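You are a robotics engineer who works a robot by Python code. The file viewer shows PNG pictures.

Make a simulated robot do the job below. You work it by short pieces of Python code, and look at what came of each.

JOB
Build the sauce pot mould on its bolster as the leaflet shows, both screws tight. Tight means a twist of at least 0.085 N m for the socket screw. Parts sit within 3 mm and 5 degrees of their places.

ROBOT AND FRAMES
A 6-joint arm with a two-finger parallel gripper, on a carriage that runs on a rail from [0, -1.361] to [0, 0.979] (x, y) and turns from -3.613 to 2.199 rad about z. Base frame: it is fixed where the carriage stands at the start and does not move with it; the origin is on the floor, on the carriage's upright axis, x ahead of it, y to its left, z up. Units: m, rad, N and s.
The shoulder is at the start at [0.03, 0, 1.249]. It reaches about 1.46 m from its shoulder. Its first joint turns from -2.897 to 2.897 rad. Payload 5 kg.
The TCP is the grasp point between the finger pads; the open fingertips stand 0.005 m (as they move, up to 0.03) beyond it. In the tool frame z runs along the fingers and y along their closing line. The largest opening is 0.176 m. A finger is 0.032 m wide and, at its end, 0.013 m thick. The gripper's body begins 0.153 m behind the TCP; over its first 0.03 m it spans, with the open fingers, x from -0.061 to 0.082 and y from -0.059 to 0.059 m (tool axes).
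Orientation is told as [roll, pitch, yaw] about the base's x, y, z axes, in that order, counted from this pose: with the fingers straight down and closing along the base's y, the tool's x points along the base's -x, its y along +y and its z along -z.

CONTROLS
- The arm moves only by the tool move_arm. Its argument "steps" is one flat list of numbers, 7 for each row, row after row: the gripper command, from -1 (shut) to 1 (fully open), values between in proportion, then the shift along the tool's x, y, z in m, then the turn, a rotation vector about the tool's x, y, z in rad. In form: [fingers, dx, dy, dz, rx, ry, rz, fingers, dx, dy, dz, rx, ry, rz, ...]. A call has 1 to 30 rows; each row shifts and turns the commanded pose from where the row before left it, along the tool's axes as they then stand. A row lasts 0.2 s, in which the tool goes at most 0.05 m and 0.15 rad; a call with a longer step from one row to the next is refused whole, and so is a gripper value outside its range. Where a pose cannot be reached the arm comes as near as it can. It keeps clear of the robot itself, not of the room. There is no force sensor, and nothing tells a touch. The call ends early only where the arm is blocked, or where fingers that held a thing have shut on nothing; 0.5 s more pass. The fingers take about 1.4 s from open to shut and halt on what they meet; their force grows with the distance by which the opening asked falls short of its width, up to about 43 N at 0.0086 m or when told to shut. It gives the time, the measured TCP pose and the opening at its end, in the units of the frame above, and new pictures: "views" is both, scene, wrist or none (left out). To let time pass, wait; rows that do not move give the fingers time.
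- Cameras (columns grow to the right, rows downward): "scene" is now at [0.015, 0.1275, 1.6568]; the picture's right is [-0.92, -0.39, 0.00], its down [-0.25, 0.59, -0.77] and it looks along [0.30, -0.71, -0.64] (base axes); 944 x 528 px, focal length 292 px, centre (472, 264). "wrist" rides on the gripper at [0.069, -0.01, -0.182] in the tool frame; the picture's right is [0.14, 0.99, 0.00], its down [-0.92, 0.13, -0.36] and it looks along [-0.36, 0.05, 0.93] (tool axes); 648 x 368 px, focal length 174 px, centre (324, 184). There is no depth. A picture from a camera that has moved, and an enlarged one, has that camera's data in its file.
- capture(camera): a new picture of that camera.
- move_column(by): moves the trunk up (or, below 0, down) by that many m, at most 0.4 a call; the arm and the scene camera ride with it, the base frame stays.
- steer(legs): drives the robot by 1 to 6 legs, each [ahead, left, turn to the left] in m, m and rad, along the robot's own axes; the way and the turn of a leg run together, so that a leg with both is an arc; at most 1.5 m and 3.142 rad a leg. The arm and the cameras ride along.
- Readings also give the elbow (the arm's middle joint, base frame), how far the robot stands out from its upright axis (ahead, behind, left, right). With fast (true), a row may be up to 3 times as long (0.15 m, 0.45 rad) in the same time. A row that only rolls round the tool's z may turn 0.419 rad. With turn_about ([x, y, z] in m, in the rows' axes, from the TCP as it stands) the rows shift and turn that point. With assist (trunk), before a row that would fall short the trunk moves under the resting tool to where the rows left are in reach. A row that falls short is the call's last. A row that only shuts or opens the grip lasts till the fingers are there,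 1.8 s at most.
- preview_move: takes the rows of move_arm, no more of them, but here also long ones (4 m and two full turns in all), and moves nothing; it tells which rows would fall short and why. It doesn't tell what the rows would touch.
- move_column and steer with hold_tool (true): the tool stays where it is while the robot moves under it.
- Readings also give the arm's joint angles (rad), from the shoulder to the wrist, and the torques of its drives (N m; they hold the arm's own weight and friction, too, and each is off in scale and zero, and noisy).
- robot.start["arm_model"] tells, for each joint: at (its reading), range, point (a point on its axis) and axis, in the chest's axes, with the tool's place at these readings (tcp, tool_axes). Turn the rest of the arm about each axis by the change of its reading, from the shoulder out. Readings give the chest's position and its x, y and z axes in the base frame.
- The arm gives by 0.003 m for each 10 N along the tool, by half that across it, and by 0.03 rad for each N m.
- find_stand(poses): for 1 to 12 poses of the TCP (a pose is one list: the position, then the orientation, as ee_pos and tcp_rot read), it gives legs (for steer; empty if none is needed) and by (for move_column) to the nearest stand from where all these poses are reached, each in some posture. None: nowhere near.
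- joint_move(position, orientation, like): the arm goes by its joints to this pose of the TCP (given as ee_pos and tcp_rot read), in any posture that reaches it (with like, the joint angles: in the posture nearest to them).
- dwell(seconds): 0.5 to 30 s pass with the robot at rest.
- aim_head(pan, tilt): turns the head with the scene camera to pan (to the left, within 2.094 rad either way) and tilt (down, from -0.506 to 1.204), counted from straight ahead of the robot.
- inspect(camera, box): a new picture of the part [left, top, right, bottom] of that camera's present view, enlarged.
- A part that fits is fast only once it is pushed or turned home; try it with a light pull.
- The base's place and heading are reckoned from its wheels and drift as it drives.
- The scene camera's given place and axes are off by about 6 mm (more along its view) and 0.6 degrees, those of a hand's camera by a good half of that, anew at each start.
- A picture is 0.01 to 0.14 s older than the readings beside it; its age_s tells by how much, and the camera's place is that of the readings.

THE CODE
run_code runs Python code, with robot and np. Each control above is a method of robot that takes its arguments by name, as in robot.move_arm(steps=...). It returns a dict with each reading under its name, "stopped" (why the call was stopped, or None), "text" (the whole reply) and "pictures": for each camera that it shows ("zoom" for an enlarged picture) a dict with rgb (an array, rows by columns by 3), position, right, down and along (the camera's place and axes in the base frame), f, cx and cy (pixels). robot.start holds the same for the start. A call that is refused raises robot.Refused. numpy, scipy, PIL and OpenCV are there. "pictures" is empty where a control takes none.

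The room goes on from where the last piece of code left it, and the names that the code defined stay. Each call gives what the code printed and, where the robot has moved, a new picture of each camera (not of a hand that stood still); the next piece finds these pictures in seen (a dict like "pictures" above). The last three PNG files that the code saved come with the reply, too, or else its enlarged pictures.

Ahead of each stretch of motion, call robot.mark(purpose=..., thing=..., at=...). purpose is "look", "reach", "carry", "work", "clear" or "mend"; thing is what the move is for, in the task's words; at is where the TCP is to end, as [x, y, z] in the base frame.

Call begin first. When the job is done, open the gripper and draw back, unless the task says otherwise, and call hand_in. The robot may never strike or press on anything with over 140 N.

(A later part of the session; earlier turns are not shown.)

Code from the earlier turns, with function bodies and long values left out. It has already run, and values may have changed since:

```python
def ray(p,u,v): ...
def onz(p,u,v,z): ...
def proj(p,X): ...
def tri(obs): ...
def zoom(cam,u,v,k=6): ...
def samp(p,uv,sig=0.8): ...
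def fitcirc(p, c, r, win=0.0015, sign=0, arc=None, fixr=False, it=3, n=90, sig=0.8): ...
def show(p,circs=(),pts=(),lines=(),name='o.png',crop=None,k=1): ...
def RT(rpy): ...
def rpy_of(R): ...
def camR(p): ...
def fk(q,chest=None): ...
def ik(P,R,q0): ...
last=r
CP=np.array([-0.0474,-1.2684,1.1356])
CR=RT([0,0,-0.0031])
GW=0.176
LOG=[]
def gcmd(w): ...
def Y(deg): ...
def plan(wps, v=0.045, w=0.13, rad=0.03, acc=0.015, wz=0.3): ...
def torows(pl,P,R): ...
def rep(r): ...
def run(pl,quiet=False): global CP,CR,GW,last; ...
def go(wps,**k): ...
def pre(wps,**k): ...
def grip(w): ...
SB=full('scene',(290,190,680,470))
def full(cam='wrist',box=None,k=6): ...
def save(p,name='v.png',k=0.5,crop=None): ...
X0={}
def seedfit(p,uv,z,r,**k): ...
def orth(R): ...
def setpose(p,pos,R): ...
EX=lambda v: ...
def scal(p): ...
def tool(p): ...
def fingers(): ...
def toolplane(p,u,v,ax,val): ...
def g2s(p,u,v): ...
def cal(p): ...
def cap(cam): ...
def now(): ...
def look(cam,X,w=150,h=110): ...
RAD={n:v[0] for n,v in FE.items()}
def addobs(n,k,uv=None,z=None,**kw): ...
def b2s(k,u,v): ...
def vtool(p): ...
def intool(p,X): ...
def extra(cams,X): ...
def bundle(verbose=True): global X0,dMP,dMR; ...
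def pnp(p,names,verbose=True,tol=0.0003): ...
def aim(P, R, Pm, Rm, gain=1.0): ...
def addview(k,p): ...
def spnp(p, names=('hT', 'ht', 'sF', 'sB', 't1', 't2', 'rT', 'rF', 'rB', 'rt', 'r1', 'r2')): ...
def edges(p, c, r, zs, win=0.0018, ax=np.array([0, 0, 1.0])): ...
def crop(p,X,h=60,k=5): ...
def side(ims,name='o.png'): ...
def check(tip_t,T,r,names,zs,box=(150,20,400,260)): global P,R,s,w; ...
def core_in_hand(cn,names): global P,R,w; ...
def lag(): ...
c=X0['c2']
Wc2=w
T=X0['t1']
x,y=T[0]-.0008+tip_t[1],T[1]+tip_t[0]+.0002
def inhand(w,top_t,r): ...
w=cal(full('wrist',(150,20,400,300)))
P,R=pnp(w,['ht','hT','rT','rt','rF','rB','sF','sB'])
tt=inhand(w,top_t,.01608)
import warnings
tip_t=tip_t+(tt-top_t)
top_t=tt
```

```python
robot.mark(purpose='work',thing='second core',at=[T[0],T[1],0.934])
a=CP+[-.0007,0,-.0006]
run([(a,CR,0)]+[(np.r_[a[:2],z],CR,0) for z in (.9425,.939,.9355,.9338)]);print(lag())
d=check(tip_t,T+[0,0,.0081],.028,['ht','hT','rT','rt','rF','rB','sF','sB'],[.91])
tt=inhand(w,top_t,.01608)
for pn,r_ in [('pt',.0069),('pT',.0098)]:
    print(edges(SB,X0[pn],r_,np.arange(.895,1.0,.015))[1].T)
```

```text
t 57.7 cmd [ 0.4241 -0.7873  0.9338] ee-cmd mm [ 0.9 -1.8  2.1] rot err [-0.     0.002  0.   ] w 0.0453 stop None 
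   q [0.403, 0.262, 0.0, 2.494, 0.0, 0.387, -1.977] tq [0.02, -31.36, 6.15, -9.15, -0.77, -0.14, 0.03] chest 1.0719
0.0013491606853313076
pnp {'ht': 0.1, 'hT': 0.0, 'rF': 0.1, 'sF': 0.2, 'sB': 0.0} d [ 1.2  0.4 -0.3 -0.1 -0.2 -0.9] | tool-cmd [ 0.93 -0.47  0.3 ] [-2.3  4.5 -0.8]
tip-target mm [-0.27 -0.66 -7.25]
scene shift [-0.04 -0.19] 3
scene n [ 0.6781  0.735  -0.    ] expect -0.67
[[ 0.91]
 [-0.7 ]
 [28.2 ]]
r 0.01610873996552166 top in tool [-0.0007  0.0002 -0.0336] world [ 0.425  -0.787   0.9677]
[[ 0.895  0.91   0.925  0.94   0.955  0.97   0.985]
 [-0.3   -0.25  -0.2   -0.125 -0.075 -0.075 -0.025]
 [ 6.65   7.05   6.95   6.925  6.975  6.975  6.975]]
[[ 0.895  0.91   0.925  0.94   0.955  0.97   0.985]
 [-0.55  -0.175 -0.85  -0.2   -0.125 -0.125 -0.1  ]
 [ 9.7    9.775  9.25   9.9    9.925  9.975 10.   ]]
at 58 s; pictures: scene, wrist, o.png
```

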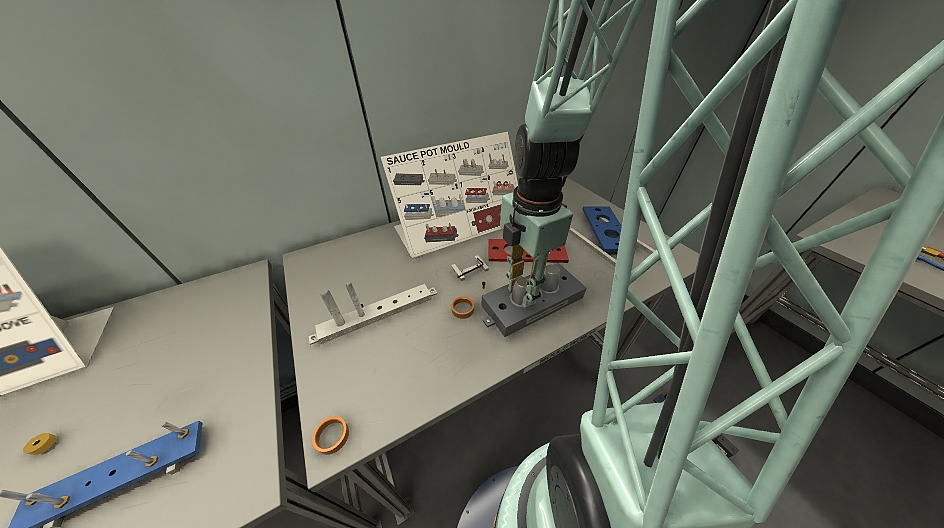

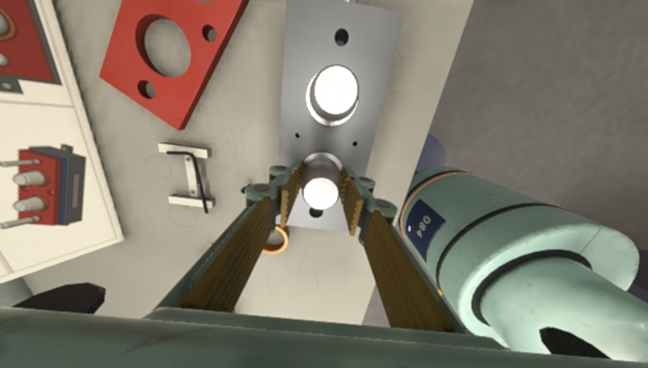

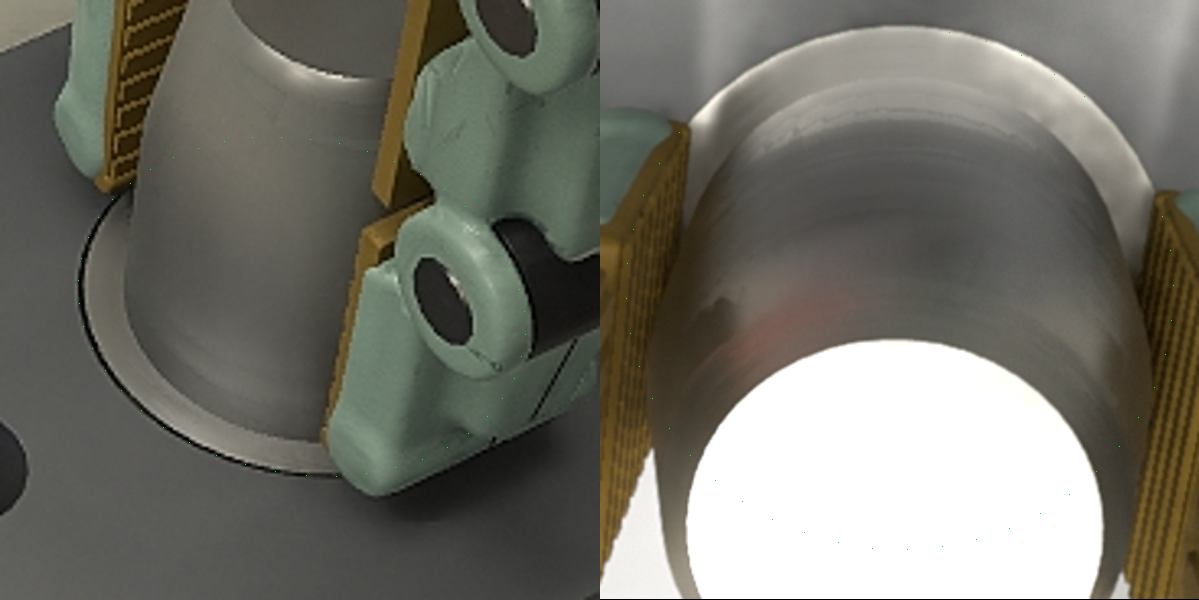

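```python
c=X0['pt']
robot.mark(purpose='clear',thing='second core',at=[CP[0],CP[1],1.0])
grip(.06)
robot.mark(purpose='reach',thing='thin guide pillar',at=[c[0],c[1],0.982])
x,y=c[0]-.0009,c[1]-.0002
go([((CP[0],CP[1],1.02),None,.06),((x,y,1.04),None,.032),((x,y,.982),None,.028)],rad=.03)
for n,c in [('rb',X0['tubeB']),('ra',X0['tubeA'])]:
    X0[n],RAD[n],e,_=fitcirc(Wc2,[c[0],c[1],X0['r1'][2]],.0064);print(X0[n],RAD[n],e)
RN=['r1','r2','ra','rb']
w=cal(full('wrist',(200,10,480,320)));P,R=pnp(w,RN+['pt','pT']);print(intool(w,X0['pt']));save(w,k=.5)
```

```text
t 58.6 cmd [ 0.4241 -0.7873  0.9338] ee-cmd mm [ 1.4 -2.3 -2.1] rot err [ 0.002  0.003 -0.002] w 0.0605 stop None 
   q [0.403, 0.265, 0.0, 2.496, -0.002, 0.384, -1.976] tq [-0.9, -31.25, 5.87, -8.84, -0.84, 0.12, -0.1] chest 1.0719
t 62.1 cmd [ 0.5839 -0.4252  0.982 ] ee-cmd mm [ 0.1 -1.2  0.4] rot err [-0.001 -0.001 -0.002] w 0.0286 stop None 
   q [-0.337, 0.354, 0.0, 2.143, -0.002, 0.642, -1.232] tq [0.22, -40.12, 4.23, -14.11, -0.63, 0.24, -0.17] chest 1.0719
[ 0.5854 -0.5101  0.8881] 0.006496135809908593 2.2252909332555817e-05
[ 0.5854 -0.4701  0.8881] 0.006496206448741425 2.3496794042865768e-05
pnp {'r1': 0.1, 'r2': 0.2, 'ra': 0.2, 'rb': 0.1, 'pt': 0.3, 'pT': 0.3} d [-0.6  0.6 -0.3  0.8 -0.9  1. ] | tool-cmd [ 0.16 -0.1  -0.49] [-1.7 -2.3 -3.4]
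[-0.0003 -0.0008 -0.0197]
at 62 s; pictures: scene, wrist, v.png
```

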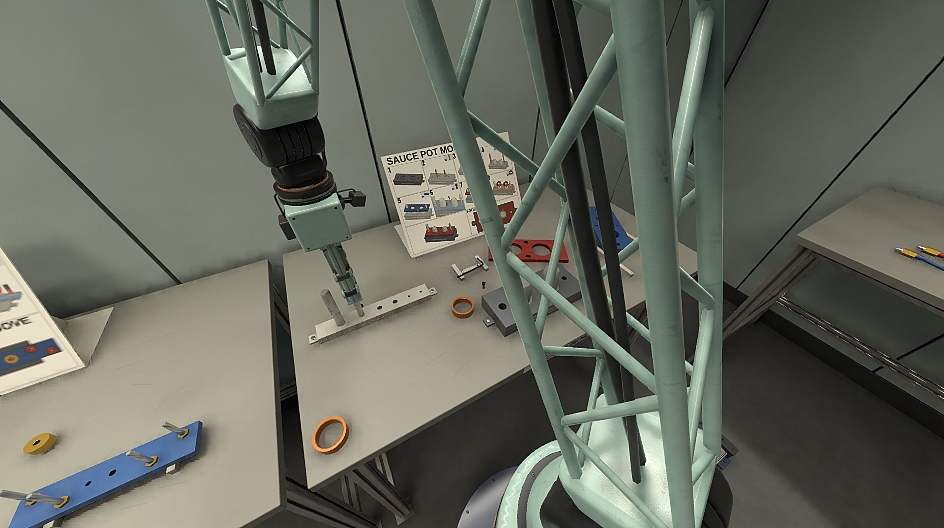

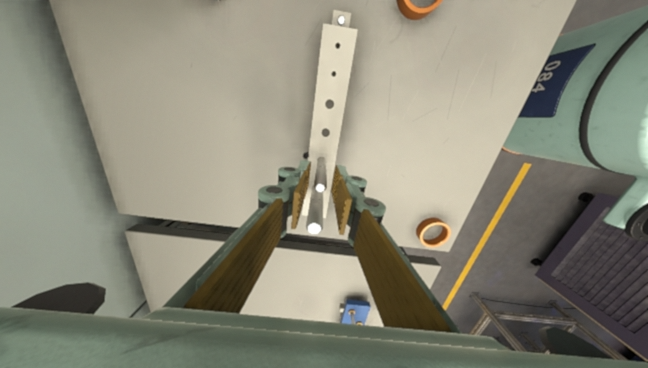

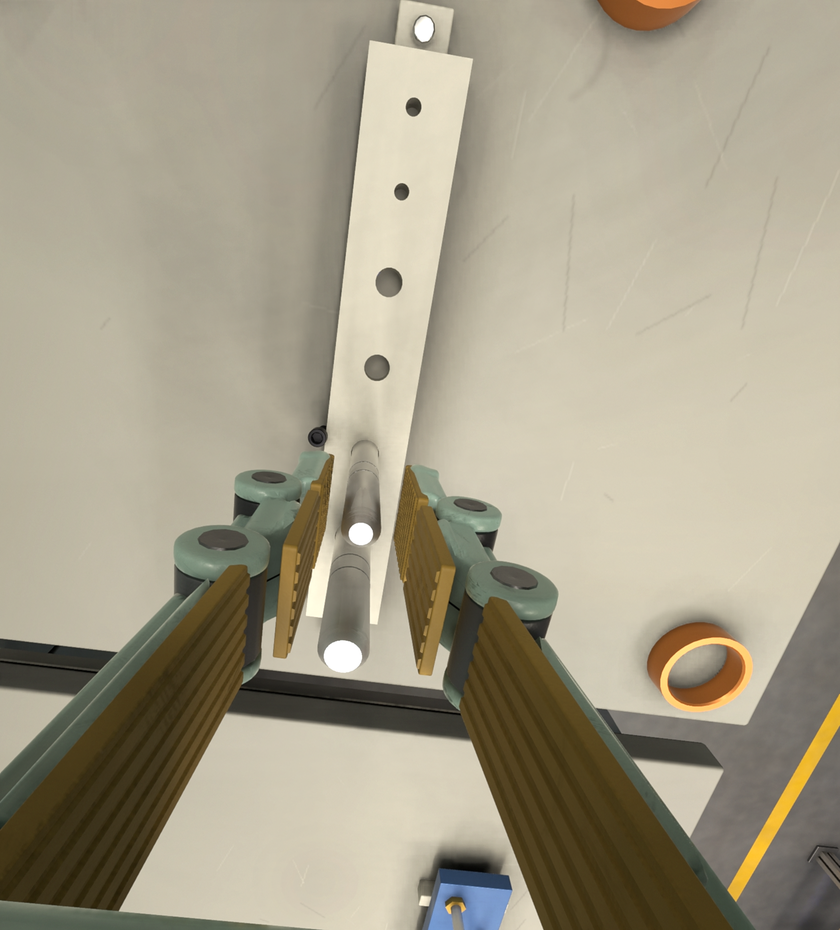

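```python
Wp=w
run([(CP+[.0006,0,0],CR,0.02),(CP+[.0006,0,0],CR,0.0)])
w=cal(full('wrist',(200,10,480,320)));P,R=pnp(w,RN+['pT'])
c,rr,e,_=fitcirc(w,X0['pt'],RAD['pt'],win=.001);top_t=intool(w,c);print(c,rr,top_t);r_top=rr
tip_t=intool(w,X0['pt']-[0,0,.1254]);print(tip_t);tip_t[1]=0
T=X0['ht']
robot.mark(purpose='carry',thing='thin guide pillar',at=[T[0],T[1],0.985])
x,y=T[0]-.0006,T[1]+tip_t[0]+.0002
go([((CP[0],CP[1],1.07),),((x,y,1.11),),((x,y,1.021),)],rad=.04)
d=check(tip_t,T,.0069,['hT','rT','rt','rF','rB','sF','sB'],np.arange(.924,.975,.008),box=(120,10,420,300))
tt=inhand(w,top_t,r_top)
```

```text
t 63.0 cmd [ 0.5845 -0.4252  0.982 ] ee-cmd mm [ 0.4  0.5 -0.2] rot err [-0.001 -0.001 -0.002] w 0.014 stop None 
   q [-0.337, 0.356, 0.0, 2.142, -0.002, 0.641, -1.234] tq [-0.67, -41.48, 5.45, -13.16, -0.65, 0.08, 0.06] chest 1.0719
pnp {'r1': 0.0, 'r2': 0.2, 'ra': 0.3, 'rb': 0.2, 'pT': 0.2} d [ 1.1  0.2  0.8  0.1 -0.7  0.2] | tool-cmd [ 0.65 -0.14 -0.86] [-3.  -1.1 -2.7]
[ 0.5852 -0.4246  1.0012] 0.004179197683809631 [-0.0006 -0.0001 -0.0201]
[-0.0007  0.0005  0.1053]
t 67.2 cmd [ 0.4245 -0.929   1.021 ] ee-cmd mm [ 0.7 -1.3  0.9] rot err [-0.001 -0.001 -0.002] w 0.014 stop None 
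   q [0.665, 0.208, 0.0, 2.271, 0.002, 0.661, -2.238] tq [-1.38, -32.68, 3.56, -14.48, -0.94, -0.04, -0.15] chest 1.0719
pnp {'rT': 0.3, 'rt': 0.3, 'rF': 0.4, 'rB': 0.2} d [ 0.1  0.3  0.8 -0.4  0.1  1. ] | tool-cmd [ 0.23 -1.05 -0.31] [-2.6 -1.6 -2.4]
tip-target mm [-0.21 -1.12  7.38]
scene shift [ 0.06 -0.01] 6
scene n [ 0.7964  0.6048 -0.    ] expect -0.84
[[ 0.924  0.932  0.94   0.948  0.956  0.964  0.972]
 [-0.6   -1.025 -0.625 -0.65  -0.6   -0.55  -0.75 ]
 [ 6.9    7.325  7.025  7.     7.     7.     6.85 ]]
r 0.004157093592714723 top in tool [-0.0009  0.     -0.0192] world [ 0.4246 -0.9291  1.0399]
at 67 s; pictures: scene, wrist, o.png
```

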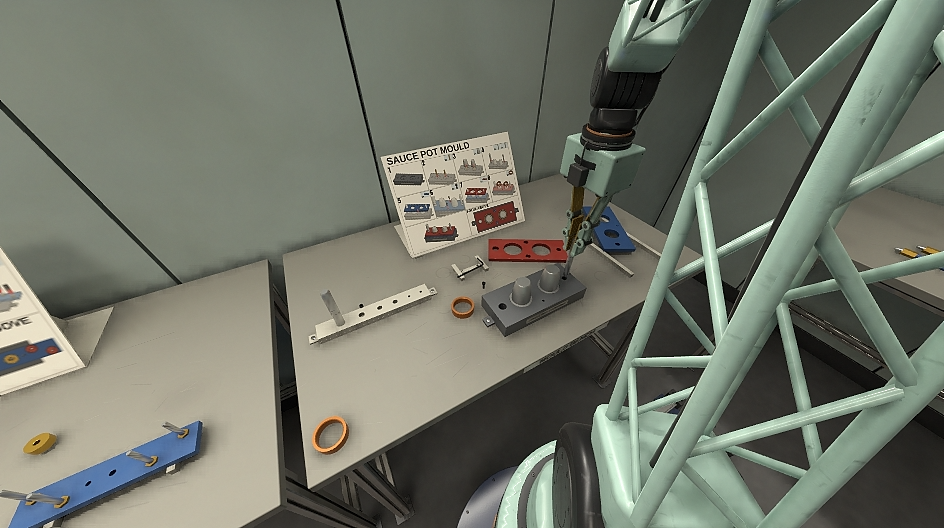

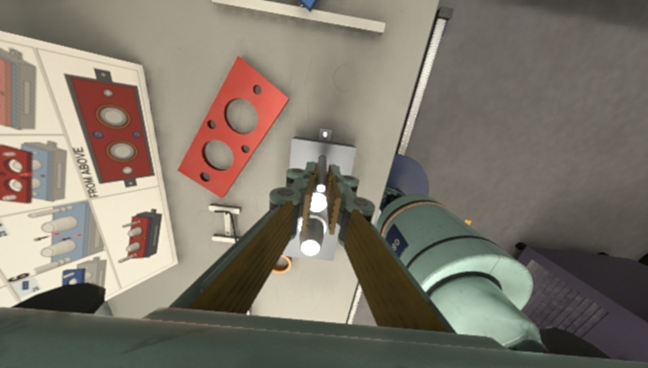

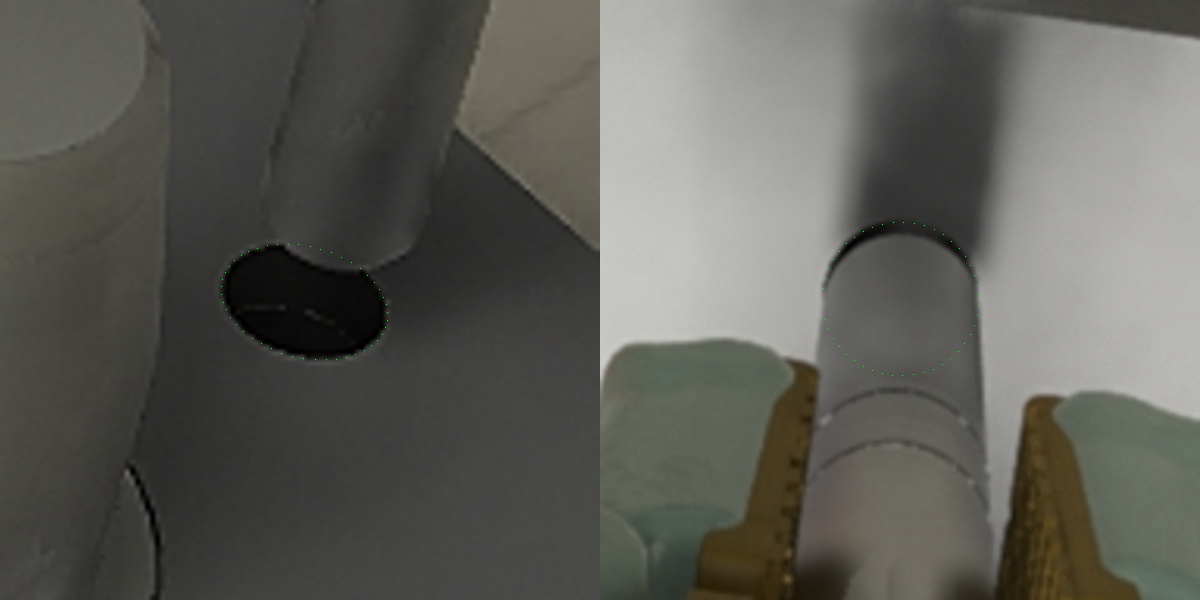

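```python
robot.mark(purpose='work',thing='thin guide pillar',at=[T[0],T[1],0.982])
a=CP+[.0000,.0009,-.004]
run([(a,CR,0)]+[(np.r_[a[:2],z],CR,0) for z in (1.013,1.009,1.004)]);print(lag())
if lag()<.0015:
    go([((CP[0],CP[1],.9805),)],v=.01,acc=.006);print(lag())
d=check(tip_t,T,.0069,['hT','rT','rt','rF','rB','sF','sB'],np.arange(.916,.94,.008),box=(120,10,420,300))
tt=inhand(w,top_t,r_top)
```

```text
t 68.3 cmd [ 0.4245 -0.9281  1.004 ] ee-cmd mm [ 0.8 -0.2 -1. ] rot err [-0.001 -0.001 -0.002] w 0.014 stop None 
   q [0.663, 0.23, 0.0, 2.292, 0.0, 0.62, -2.236] tq [0.13, -34.12, 6.04, -13.11, -0.53, 0.08, -0.13] chest 1.0719
-0.001146697148943776
t 69.2 cmd [ 0.4245 -0.9281  0.9805] ee-cmd mm [-0.7 -1.1  4.3] rot err [-0.001 -0.001 -0.002] w 0.014 stop None 
   q [0.663, 0.258, 0.0, 2.311, 0.0, 0.571, -2.236] tq [0.13, -28.43, 5.23, -9.75, -0.76, -0.08, -0.09] chest 1.0721
0.0036833954660125956
pnp {'rT': 0.3, 'rt': 0.2, 'rF': 0.4, 'rB': 0.2} d [-0.8 -0.4 -1.  -0.8  0.8  0.7] | tool-cmd [ 0.45 -0.81  2.05] [-2.6  0.2 -2.6]
tip-target mm [ -0.16   0.01 -30.76]
scene shift [-0.02 -0.21] 5
scene n [ 0.7964  0.6048 -0.    ] expect -0.13
[[ 0.916  0.924  0.932]
 [-0.4   -0.275 -0.975]
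 [ 6.55   6.625  7.375]]
r 0.0041709095366466034 top in tool [-0.0007 -0.     -0.0198] world [ 0.4249 -0.9281  1.0023]
at 69 s; pictures: scene, wrist, o.png
```

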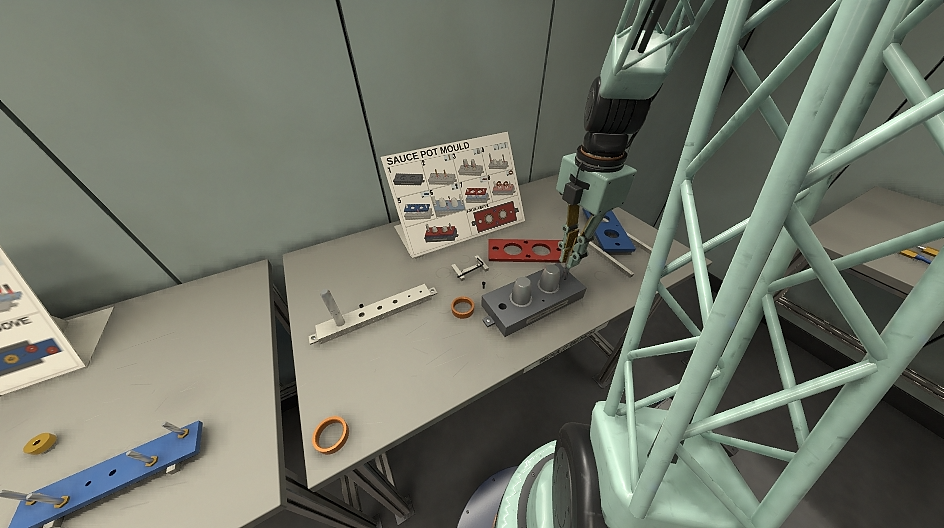

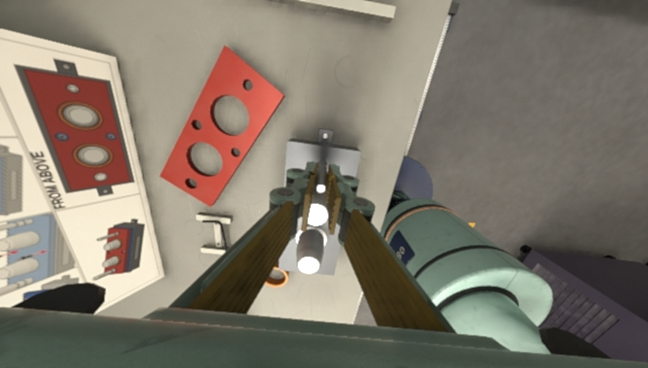

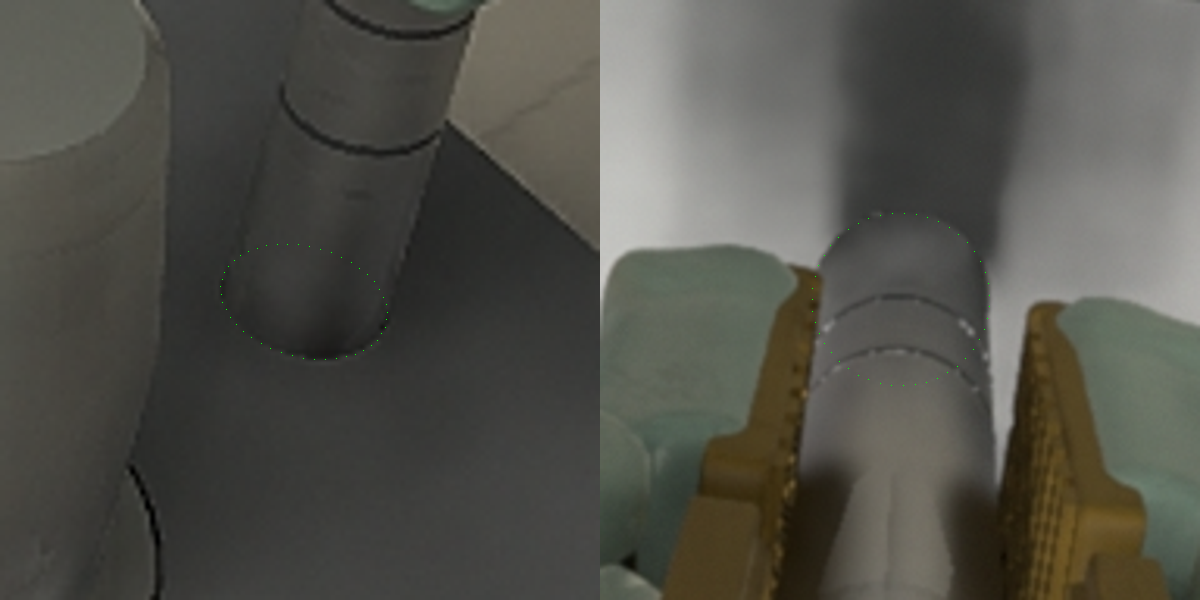

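```python
c=X0['pT']
robot.mark(purpose='clear',thing='thin guide pillar',at=[CP[0],CP[1],1.04])
grip(.028)
robot.mark(purpose='reach',thing='thick guide pillar',at=[c[0],c[1],0.982])
x,y=c[0]-.0004,c[1]
go([((CP[0],CP[1],1.045),None,.034),((x,y,1.04),None,.036),((x,y,.982),None,.034)],rad=.025)
w=cal(full('wrist',(200,10,480,320)));P,R=pnp(w,RN+['pT']);e=intool(w,X0['pT']);print(e);save(w,k=.5);Wp2=w
```

```text
t 70.0 cmd [ 0.4245 -0.9281  0.9805] ee-cmd mm [ 1.2 -0.2  0.1] rot err [-0.001 -0.001 -0.002] w 0.0276 stop None 
   q [0.663, 0.262, 0.0, 2.314, 0.002, 0.564, -2.236] tq [-0.66, -34.95, 5.08, -12.63, -0.84, 0.04, 0.12] chest 1.0719
t 74.5 cmd [ 0.5845 -0.3749  0.982 ] ee-cmd mm [ 0.2 -0.8 -0.2] rot err [0.001 0.    0.002] w 0.0335 stop None 
   q [-0.415, 0.379, 0.0, 2.101, 0.0, 0.665, -1.159] tq [0.4, -42.63, 6.1, -13.99, -0.78, 0.04, 0.01] chest 1.0719
pnp {'r1': 0.1, 'ra': 0.3, 'rb': 0.1, 'pT': 0.1} d [-0.7  0.8 -0.7  0.2  0.6 -0.6] | tool-cmd [ 0.6   0.56 -0.71] [-3.2  1.1  0.3]
[ 0.0006  0.0002 -0.0201]
at 74 s; pictures: scene, wrist, v.png
```

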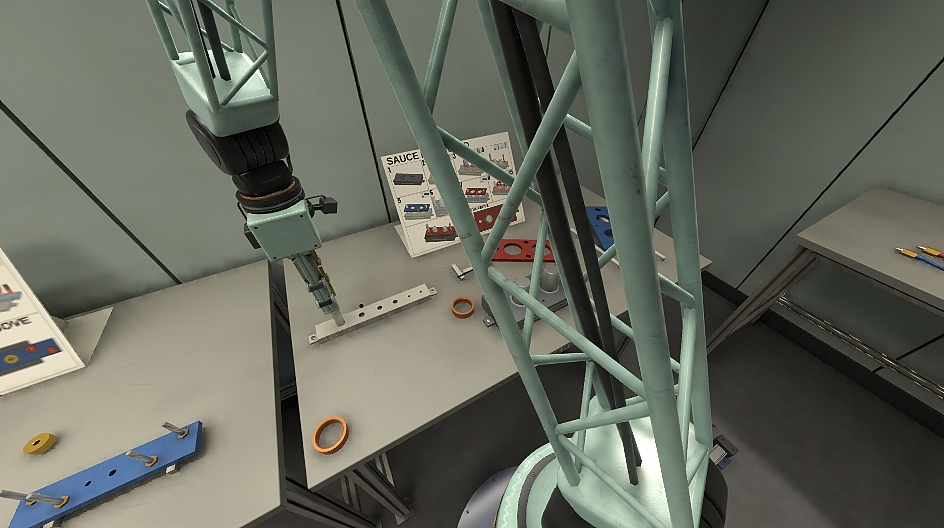

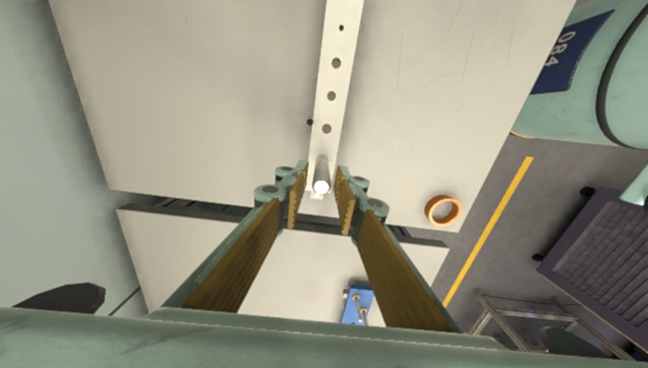

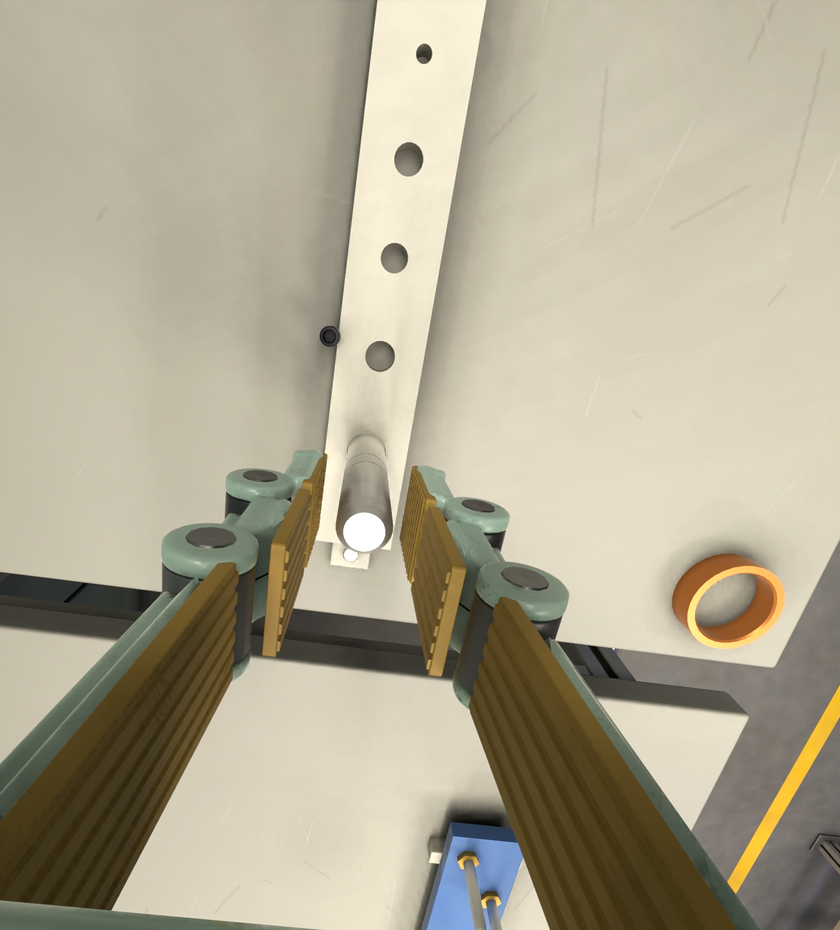

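```python
grip(0)
w=cal(full('wrist',(200,10,480,320)));P,R=pnp(w,RN)
c,rr,e,_=fitcirc(w,X0['pT'],RAD['pT'],win=.001);top_t=intool(w,c);print(c,rr,top_t);r_top=rr
tip_t=intool(w,X0['pT']-[0,0,.1245]);print(tip_t);tip_t[1]=0
T=X0['hT']
robot.mark(purpose='carry',thing='thick guide pillar',at=[T[0],T[1],0.983])
x,y=T[0]-.0005,T[1]+tip_t[0]+.0005
go([((CP[0],CP[1],1.055),),((x,y,1.06),),((x,y,1.019),)],rad=.035)
d=check(tip_t,T,.0098,['rT','rt','rF','rB','sF','sB','r1','r2'],np.arange(.924,.975,.008),box=(100,10,420,300))
tt=inhand(w,top_t,r_top)
```

```text
t 75.2 cmd [ 0.5845 -0.3749  0.982 ] ee-cmd mm [ 0.4 -0.8 -0.2] rot err [0.001 0.    0.002] w 0.0201 stop None 
   q [-0.415, 0.377, 0.0, 2.101, 0.0, 0.663, -1.159] tq [0.11, -40.79, 5.05, -14.02, -0.73, -0.04, -0.14] chest 1.0719
pnp {'r1': 0.1, 'ra': 0.1, 'rb': 0.1} d [-1.1  0.7 -0.6  0.3  0.3 -0.2] | tool-cmd [ 0.31  0.46 -0.61] [-3.1  0.4  0.6]
[ 0.5846 -0.375   1.0014] 0.00714490315611713 [ 0.0006  0.0002 -0.02  ]
[ 0.0001 -0.0001  0.1045]
t 77.4 cmd [ 0.4247 -0.7317  1.019 ] ee-cmd mm [ 48.7 104.5  39.2] rot err [ 0.016 -0.007 -0.003] w 0.0201 stop None 
   q [0.026, 0.08, 0.0, 2.342, 0.024, 0.714, -1.618] tq [1.21, -25.82, 4.58, -15.84, 1.03, -0.54, -1.08] chest 1.0719
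pnp {'sF': 0.9, 'sB': 0.8, 'r1': 0.4, 'r2': 0.1} d [ 1.4  2.3 -0.9  1.5 -1.2  0.9] | tool-cmd [ 49.71 109.78  37.85] [14.6 -5.1 -1.6]
tip-target mm [ 49.75 111.81  44.42]
scene shift [-1.32  0.19] 3
scene n [ 0.6113  0.7914 -0.    ] expect 118.9
[[ 0.924  0.932  0.94   0.948  0.956  0.964  0.972]
 [ 0.8    0.725  0.45  -0.75  -0.725 -0.675  0.45 ]
 [10.2   10.275 10.6   10.65   8.875  9.225 10.85 ]]
r 0.007128997126147275 top in tool [ 0.0004  0.0002 -0.0196] world [ 0.4741 -0.6226  1.0765]
at 77 s; pictures: scene, wrist, o.png
```

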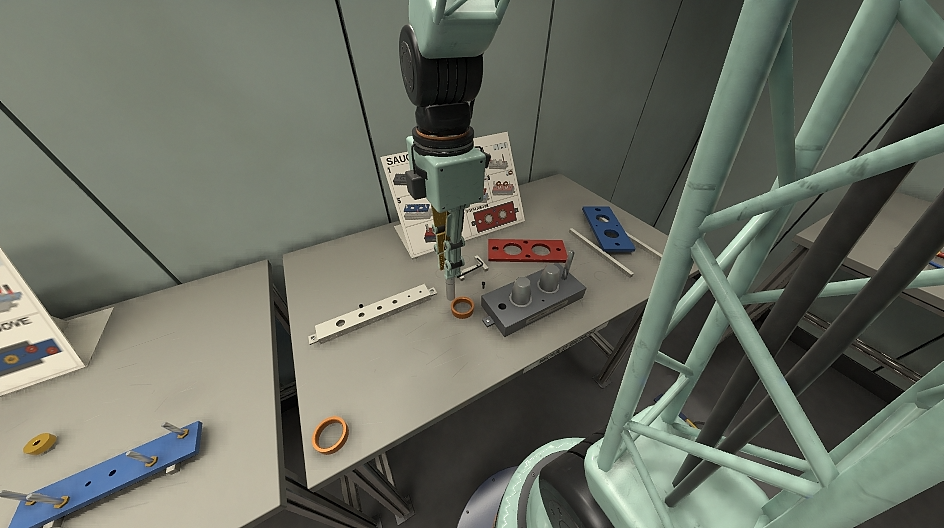

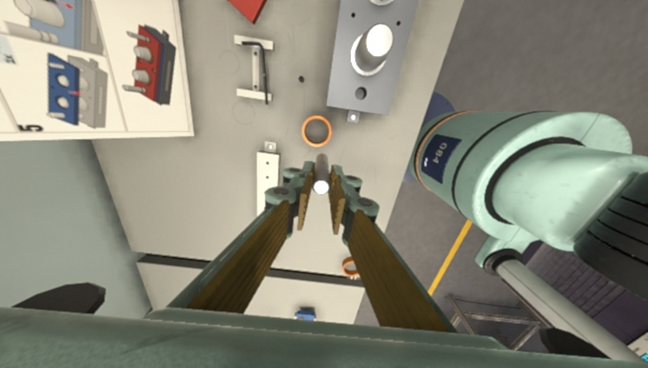

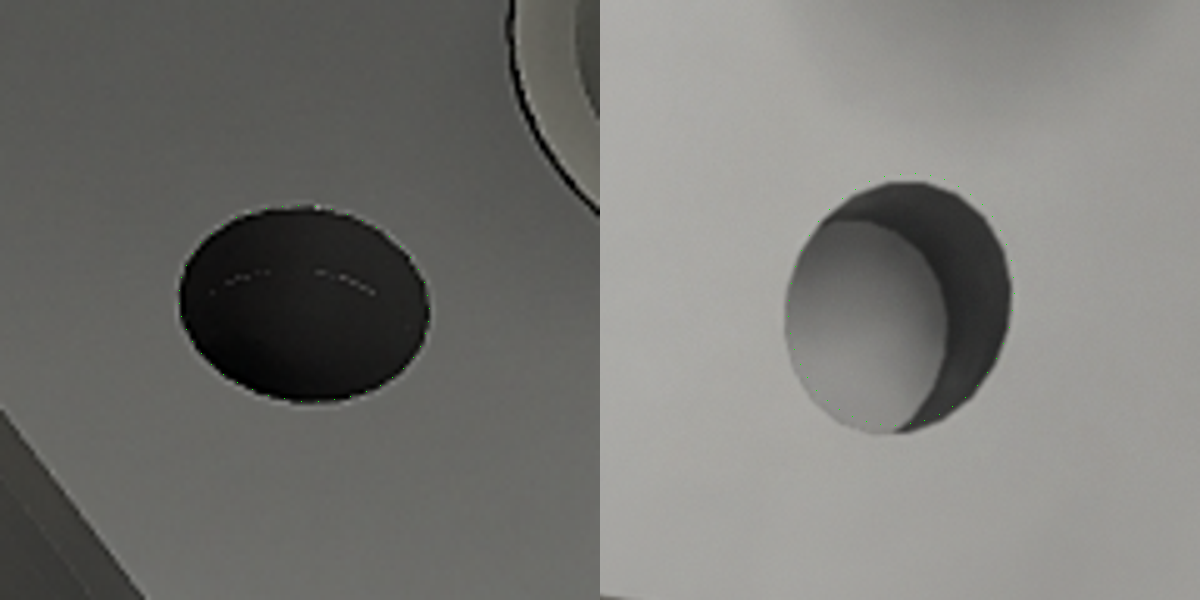

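```python
print(last['text']);print({k:v for k,v in last.items() if k not in('text','pictures')})
print(now())
for CPx,CRx,rr in LOG[5:8]:print(rr['text'][:200].replace('\n',' | '), [k for k in rr if k not in last])
```

```text
t: 77.4
ee_pos: [0.4734, -0.6272, 1.0582]
tcp_rot: [-0.007, -0.016, 1.568]
width: 0.0201
joint angles: [0.026, 0.08, 0.0, 2.342, 0.024, 0.714, -1.618]
joint torques: [1.21, -25.82, 4.58, -15.84, 1.03, -0.54, -1.08]
elbow: [0.1257, -0.6194, 1.7186]
out of reach, approached as far as the arm can: row 9 (row 9: the arm would meet the robot's body; short by 0.01 m and 0.0 rad)
joints allow a turn about the tool's z of: [4.538, -1.396]
trunk travel left (down, up): [-0.036, 0.314]
robot x, y, heading: [-0.0002, -0.6162, -0.001]
stands out: [0.531, 0.247, 1.828, 0.973]
chest position: [0.0003, -0.6178, 1.0719]
chest axes: [[1.0, -0.0031, 0.0], [0.0031, 1.0, 0.0001], [0.0, -0.0001, 1.0]]
head pan, tilt: [-0.499, 0.752]
{'stopped': None, 't': 77.4, 'ee_pos': [0.4734, -0.6272, 1.0582], 'tcp_rot': [-0.007, -0.016, 1.568], 'width': 0.0201, 'joint angles': [0.026, 0.08, 0.0, 2.342, 0.024, 0.714, -1.618], 'joint torques': [1.21, -25.82, 4.58, -15.84, 1.03, -0.54, -1.08], 'elbow': [0.1257, -0.6194, 1.7186], 'out of reach, approached as far as the arm can': "row 9 (row 9: the arm would meet the robot's body; short by 0.01 m and 0.0 rad)", "joints allow a turn about the tool's z of": [4.538, -1.396], 'trunk travel left (down, up)': [-0.036, 0.314], 'robot x, y, heading': [-0.0002, -0.6162, -0.001], 'stands out': [0.531, 0.247, 1.828, 0.973], 'chest position': [0.0003, -0.6178, 1.0719], 'chest axes': [[1.0, -0.0031, 0.0], [0.0031, 1.0, 0.0001], [0.0, -0.0001, 1.0]], 'head pan, tilt': [-0.499, 0.752]}
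(array([ 0.4728, -0.6245,  1.0577]), array([[-0.0025, -1.    ,  0.004 ],
       [-0.9999,  0.0025,  0.0131],
       [-0.0131, -0.004 , -0.9999]]))
t: 22.3 | ee_pos: [0.4257, -0.8742, 0.9899] | tcp_rot: [0.002, 0.002, 1.571] | width: 0.0121 | joint angles: [0.571, 0.215, 0.0, 2.363, -0.003, 0.564, -2.143] | joint torques: [0.71, -31.29, 6.49, -11.88, -0.45 []
t: 23.3 | ee_pos: [0.4271, -0.8762, 0.9702] | tcp_rot: [0.002, 0.002, 1.571] | width: 0.0121 | joint angles: [0.571, 0.244, 0.0, 2.381, -0.003, 0.517, -2.143] | joint torques: [-0.59, -30.73, 5.44, -11.13, -0.6 []
t: 24.9 | ee_pos: [0.4253, -0.8748, 0.9634] | tcp_rot: [0.002, 0.004, 1.571] | width: 0.0 | joint angles: [0.571, 0.258, 0.0, 2.388, -0.007, 0.497, -2.14] | joint torques: [-0.27, -7.54, 5.65, 2.07, -0.84, -0.6 []
at 77 s; pictures: none, as the robot has not moved
```

```python
w=cal(full('wrist',(100,0,420,300)));P,R=pnp(w,['hT','sF','sB','r1','r2','rT'])
OFFP=np.array([.0006,-.0001,-.0008]);OFFR=np.array([-.0025,.0015,-.0012])
CP=P-OFFP;CR=EX(-OFFR)@R;print(CP,rpy_of(CR))
CH=np.array(last['chest position'])
KEY='out of reach, approached as far as the arm can'
def prev(pl):
    st=max(1,int(np.ceil(len(pl)/30)));pl=pl[::-1][::st][::-1]
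    return robot.preview_move(steps=torows(pl,CP,CR))['text']
def run(pl,quiet=False):
    global CP,CR,GW,last
    for i in range(0,len(pl),30):
        ch=pl[i:i+30]
        tx=prev(ch)
        if 'every row is in reach' not in tx: print(tx);raise RuntimeError('preview')
        r=robot.move_arm(steps=torows(ch,CP,CR));last=r
        CP,CR,GW=ch[-1][0].copy(),ch[-1][1].copy(),ch[-1][2]
        LOG.append((CP,CR,r))
        if not quiet or r['stopped']: rep(r)
        if r['stopped'] or KEY in r: print(r['text']);raise RuntimeError('stopped')
    return r
print(ik(np.array([x,y,1.019]),Y(90),last['joint angles']))
pre([((x,y,1.035),Y(90)),((x,y,1.022),)])
pre([((x+.01,y,1.03),Y(90)),((x,y,1.02),)])
for z in (1.04,1.06,1.08): print(z,ik(np.array([.425,-.83,z]),Y(90),last['joint angles']));pre([((.48,-.83,1.04),Y(90)),((.425,-.83,z),)])
for z in (1.0,1.02,1.04,1.06): print(z,ik(np.array([.391,-.83,z]),Y(90),last['joint angles']));pre([((.48,-.83,1.04),Y(90)),((.391,-.83,z),)])
```

```text
pnp {'hT': 1.8, 'sF': 0.9, 'sB': 0.4, 'r1': 0.5, 'r2': 0.2} d [ 1.   0.9 -1.1  4.8 -1.9  1.2] | tool-cmd [ 49.4  108.98  37.96] [17.9 -5.9 -1.3]
[ 0.4735 -0.6226  1.0578] [-0.0074 -0.0205  1.5708]
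[ 0.2812  0.096   0.      2.4438 -0.      0.602  -1.852 ]
6 rows
would fall short: row 1, 2, 3 (row 1: the arm would meet the robot's body; short by 0.008 m and 0.0 rad; another posture of the arm reaches the last pose; with assist the robot looks for a place from which the rows are in reach)
6 rows
every row is in reach
1.04 [ 0.4933  0.1147  0.      2.352  -0.      0.675  -2.0641]
9 rows
every row is in reach
1.06 [ 0.4933  0.0886  0.      2.3274 -0.      0.7257 -2.0641]
9 rows
every row is in reach
1.08 [ 0.4933  0.0643  0.      2.3017 -0.      0.7758 -2.0641]
9 rows
every row is in reach
1.0 [ 0.5318  0.1363  0.      2.4516 -0.      0.5539 -2.1026]
10 rows
every row is in reach
1.02 [ 0.5318  0.1048  0.      2.4285 -0.      0.6085 -2.1026]
10 rows
every row is in reach
1.04 [ 0.5318  0.0754  0.      2.4042 -0.      0.6622 -2.1026]
10 rows
every row is in reach
1.06 [ 0.5318  0.0479  0.      2.3786 -0.      0.7152 -2.1026]
10 rows
every row is in reach
at 77 s; pictures: scene, wrist, 937_zoom.png, 938_zoom.png, 939_zoom.png
```

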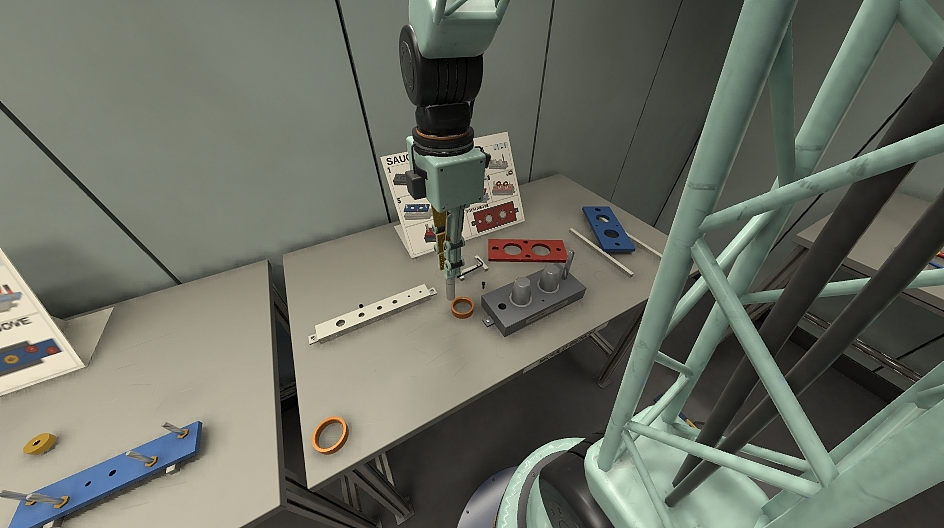

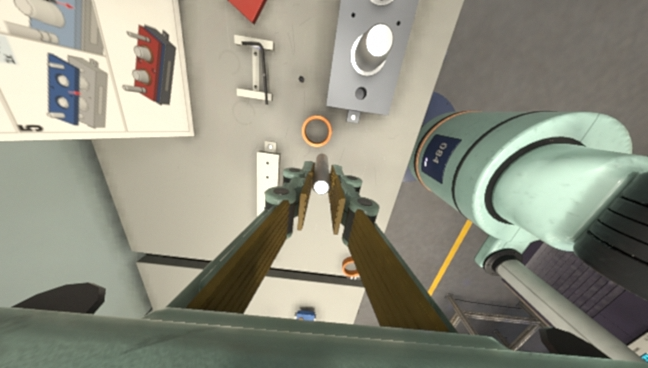

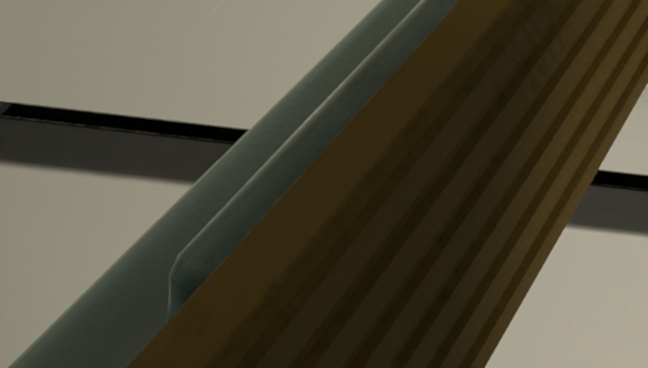

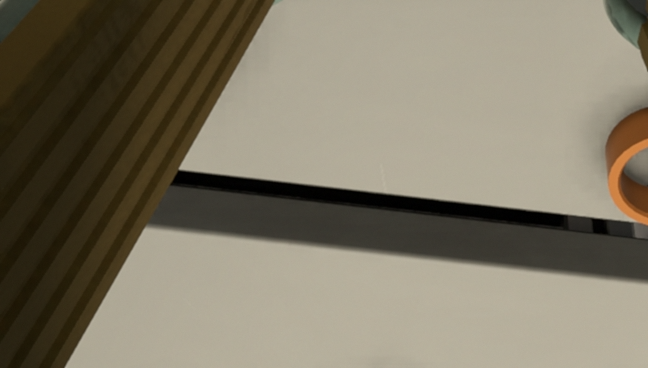

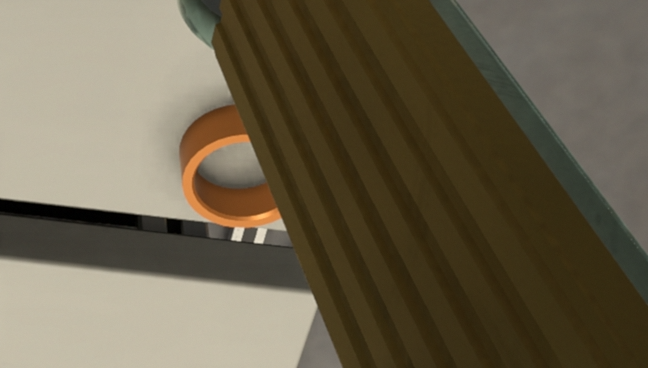

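```python
P,R=now();print(P,rpy_of(R))
CR=RT([-.006,-.016,1.570]);CP=np.array([.4728,-.6245,1.058])
go([((.462,-.70,1.036),Y(90)),((x,y,1.03),)],rad=.03)
d=check(tip_t,T,.0098,['rT','rt','rF','rB','sF','sB','r1','r2'],np.arange(.934,.985,.008),box=(100,10,420,300))
tt=inhand(w,top_t,r_top)
```

```text
[ 0.4728 -0.6245  1.0577] [-0.004  -0.0131  1.5683]
t 78.9 cmd [ 0.4247 -0.7317  1.03  ] ee-cmd mm [ 0.4 -1.4  1.6] rot err [-0.012  0.004  0.002] w 0.0201 stop None 
   q [0.269, 0.075, 0.0, 2.424, -0.023, 0.641, -1.829] tq [-0.67, -22.73, 5.35, -14.51, -0.6, 0.14, -0.44] chest 1.0719
pnp {'rT': 0.2, 'rF': 0.1, 'sF': 0.2, 'sB': 0.2, 'r1': 0.2, 'r2': 0.1} d [ 0.4 -0.1  0.2  0.8 -0.  -0.4] | tool-cmd [ 0.73 -0.83  1.76] [-14.7   4.    3.1]
tip-target mm [-0.19 -1.87 19.33]
scene shift [ 0.01 -0.05] 2
scene n [ 0.6114  0.7913 -0.    ] expect -1.6
[[ 0.934  0.942  0.95   0.958  0.966  0.974  0.982]
 [-1.25  -0.375 -1.2   -1.35  -1.025 -0.35  -0.925]
 [ 9.85   9.025  9.9    9.65   9.975 10.45   9.975]]
r 0.0071258285198881775 top in tool [ 0.0004  0.0002 -0.0196] world [ 0.4253 -0.7326  1.0513]
at 79 s; pictures: scene, wrist, o.png
```

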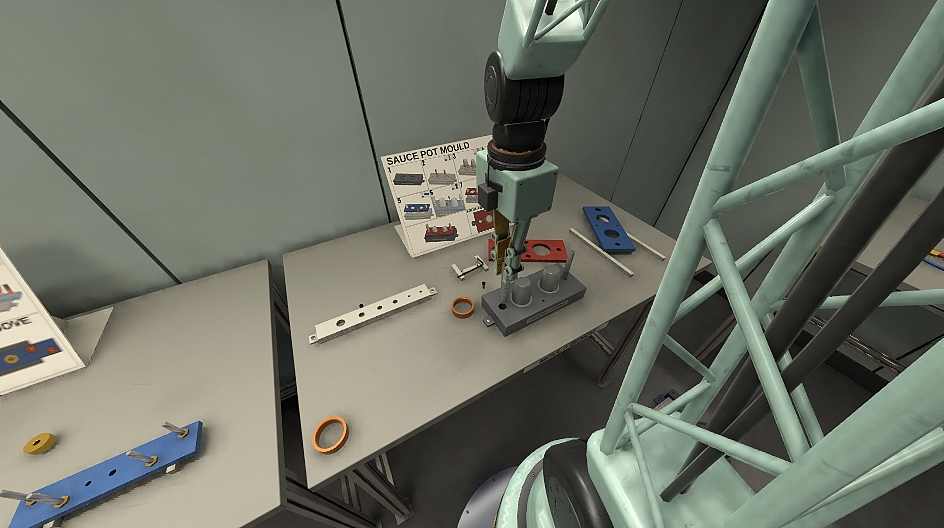

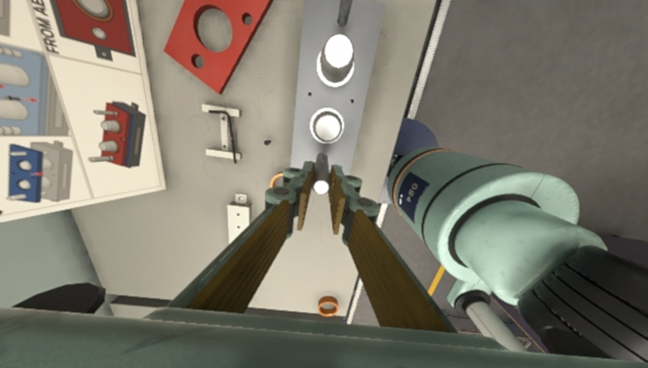

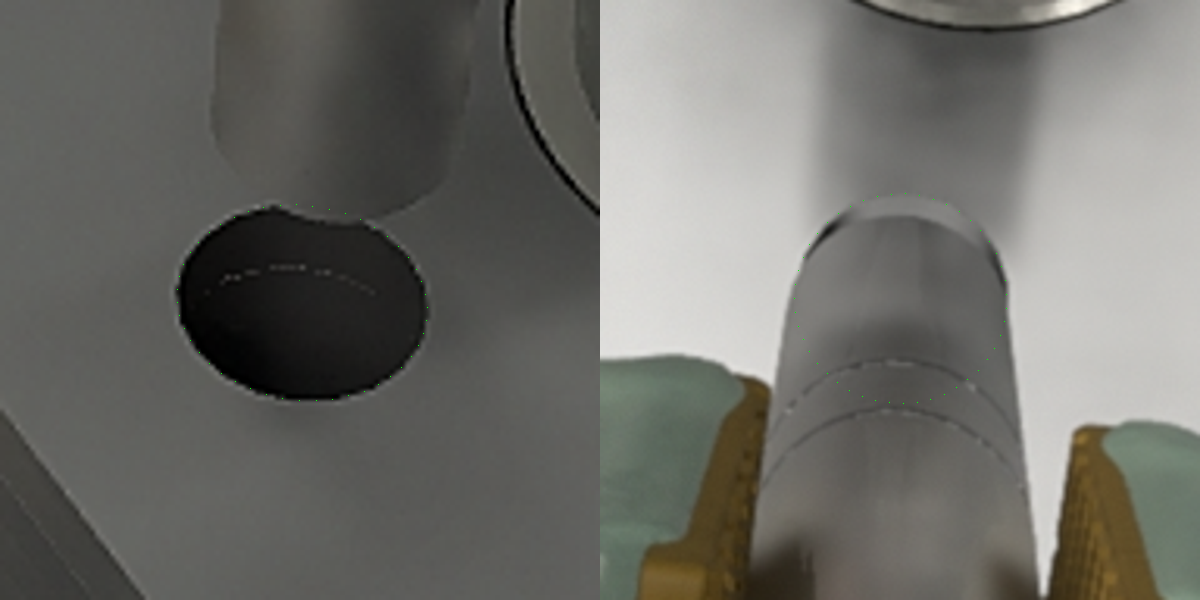

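```python
CP=CP+[0,-.0008,.0025];CR=EX([-.014,.005,.0015])@CR
go([((x,y,1.0165),Y(90))],v=.008,acc=.006)
d=check(tip_t,T,.0098,['rT','rt','rF','rB','sF','sB','r1','r2'],np.arange(.924,.975,.008),box=(100,10,420,300))
```

```text
t 80.1 cmd [ 0.4247 -0.7317  1.0165] ee-cmd mm [ 2.3  0.3 -0.6] rot err [ 0.    -0.003  0.007] w 0.0201 stop None 
   q [0.276, 0.099, 0.0, 2.445, -0.002, 0.595, -1.852] tq [-1.75, -24.13, 5.04, -13.5, -1.13, 0.08, 0.34] chest 1.0719
pnp {'rT': 0.2, 'sF': 0.5, 'sB': 0.7, 'r1': 0.3, 'r2': 0.2} d [-0.6  1.5 -1.  -1.7  0.6  0.8] | tool-cmd [ 0.48 -0.28 -1.76] [-7.2 -1.9  4.3]
tip-target mm [ 0.18 -0.53  2.3 ]
scene shift [-0.21 -0.02] 1
scene n [ 0.6116  0.7912 -0.    ] expect -0.31
[[ 0.924  0.932  0.94   0.948  0.956  0.964  0.972]
 [ 0.05   0.35   0.675  0.225  0.275  0.1   -0.625]
 [ 9.95   9.7    9.425  9.925  9.925  9.75   8.825]]
at 80 s; pictures: scene, wrist, o.png
```

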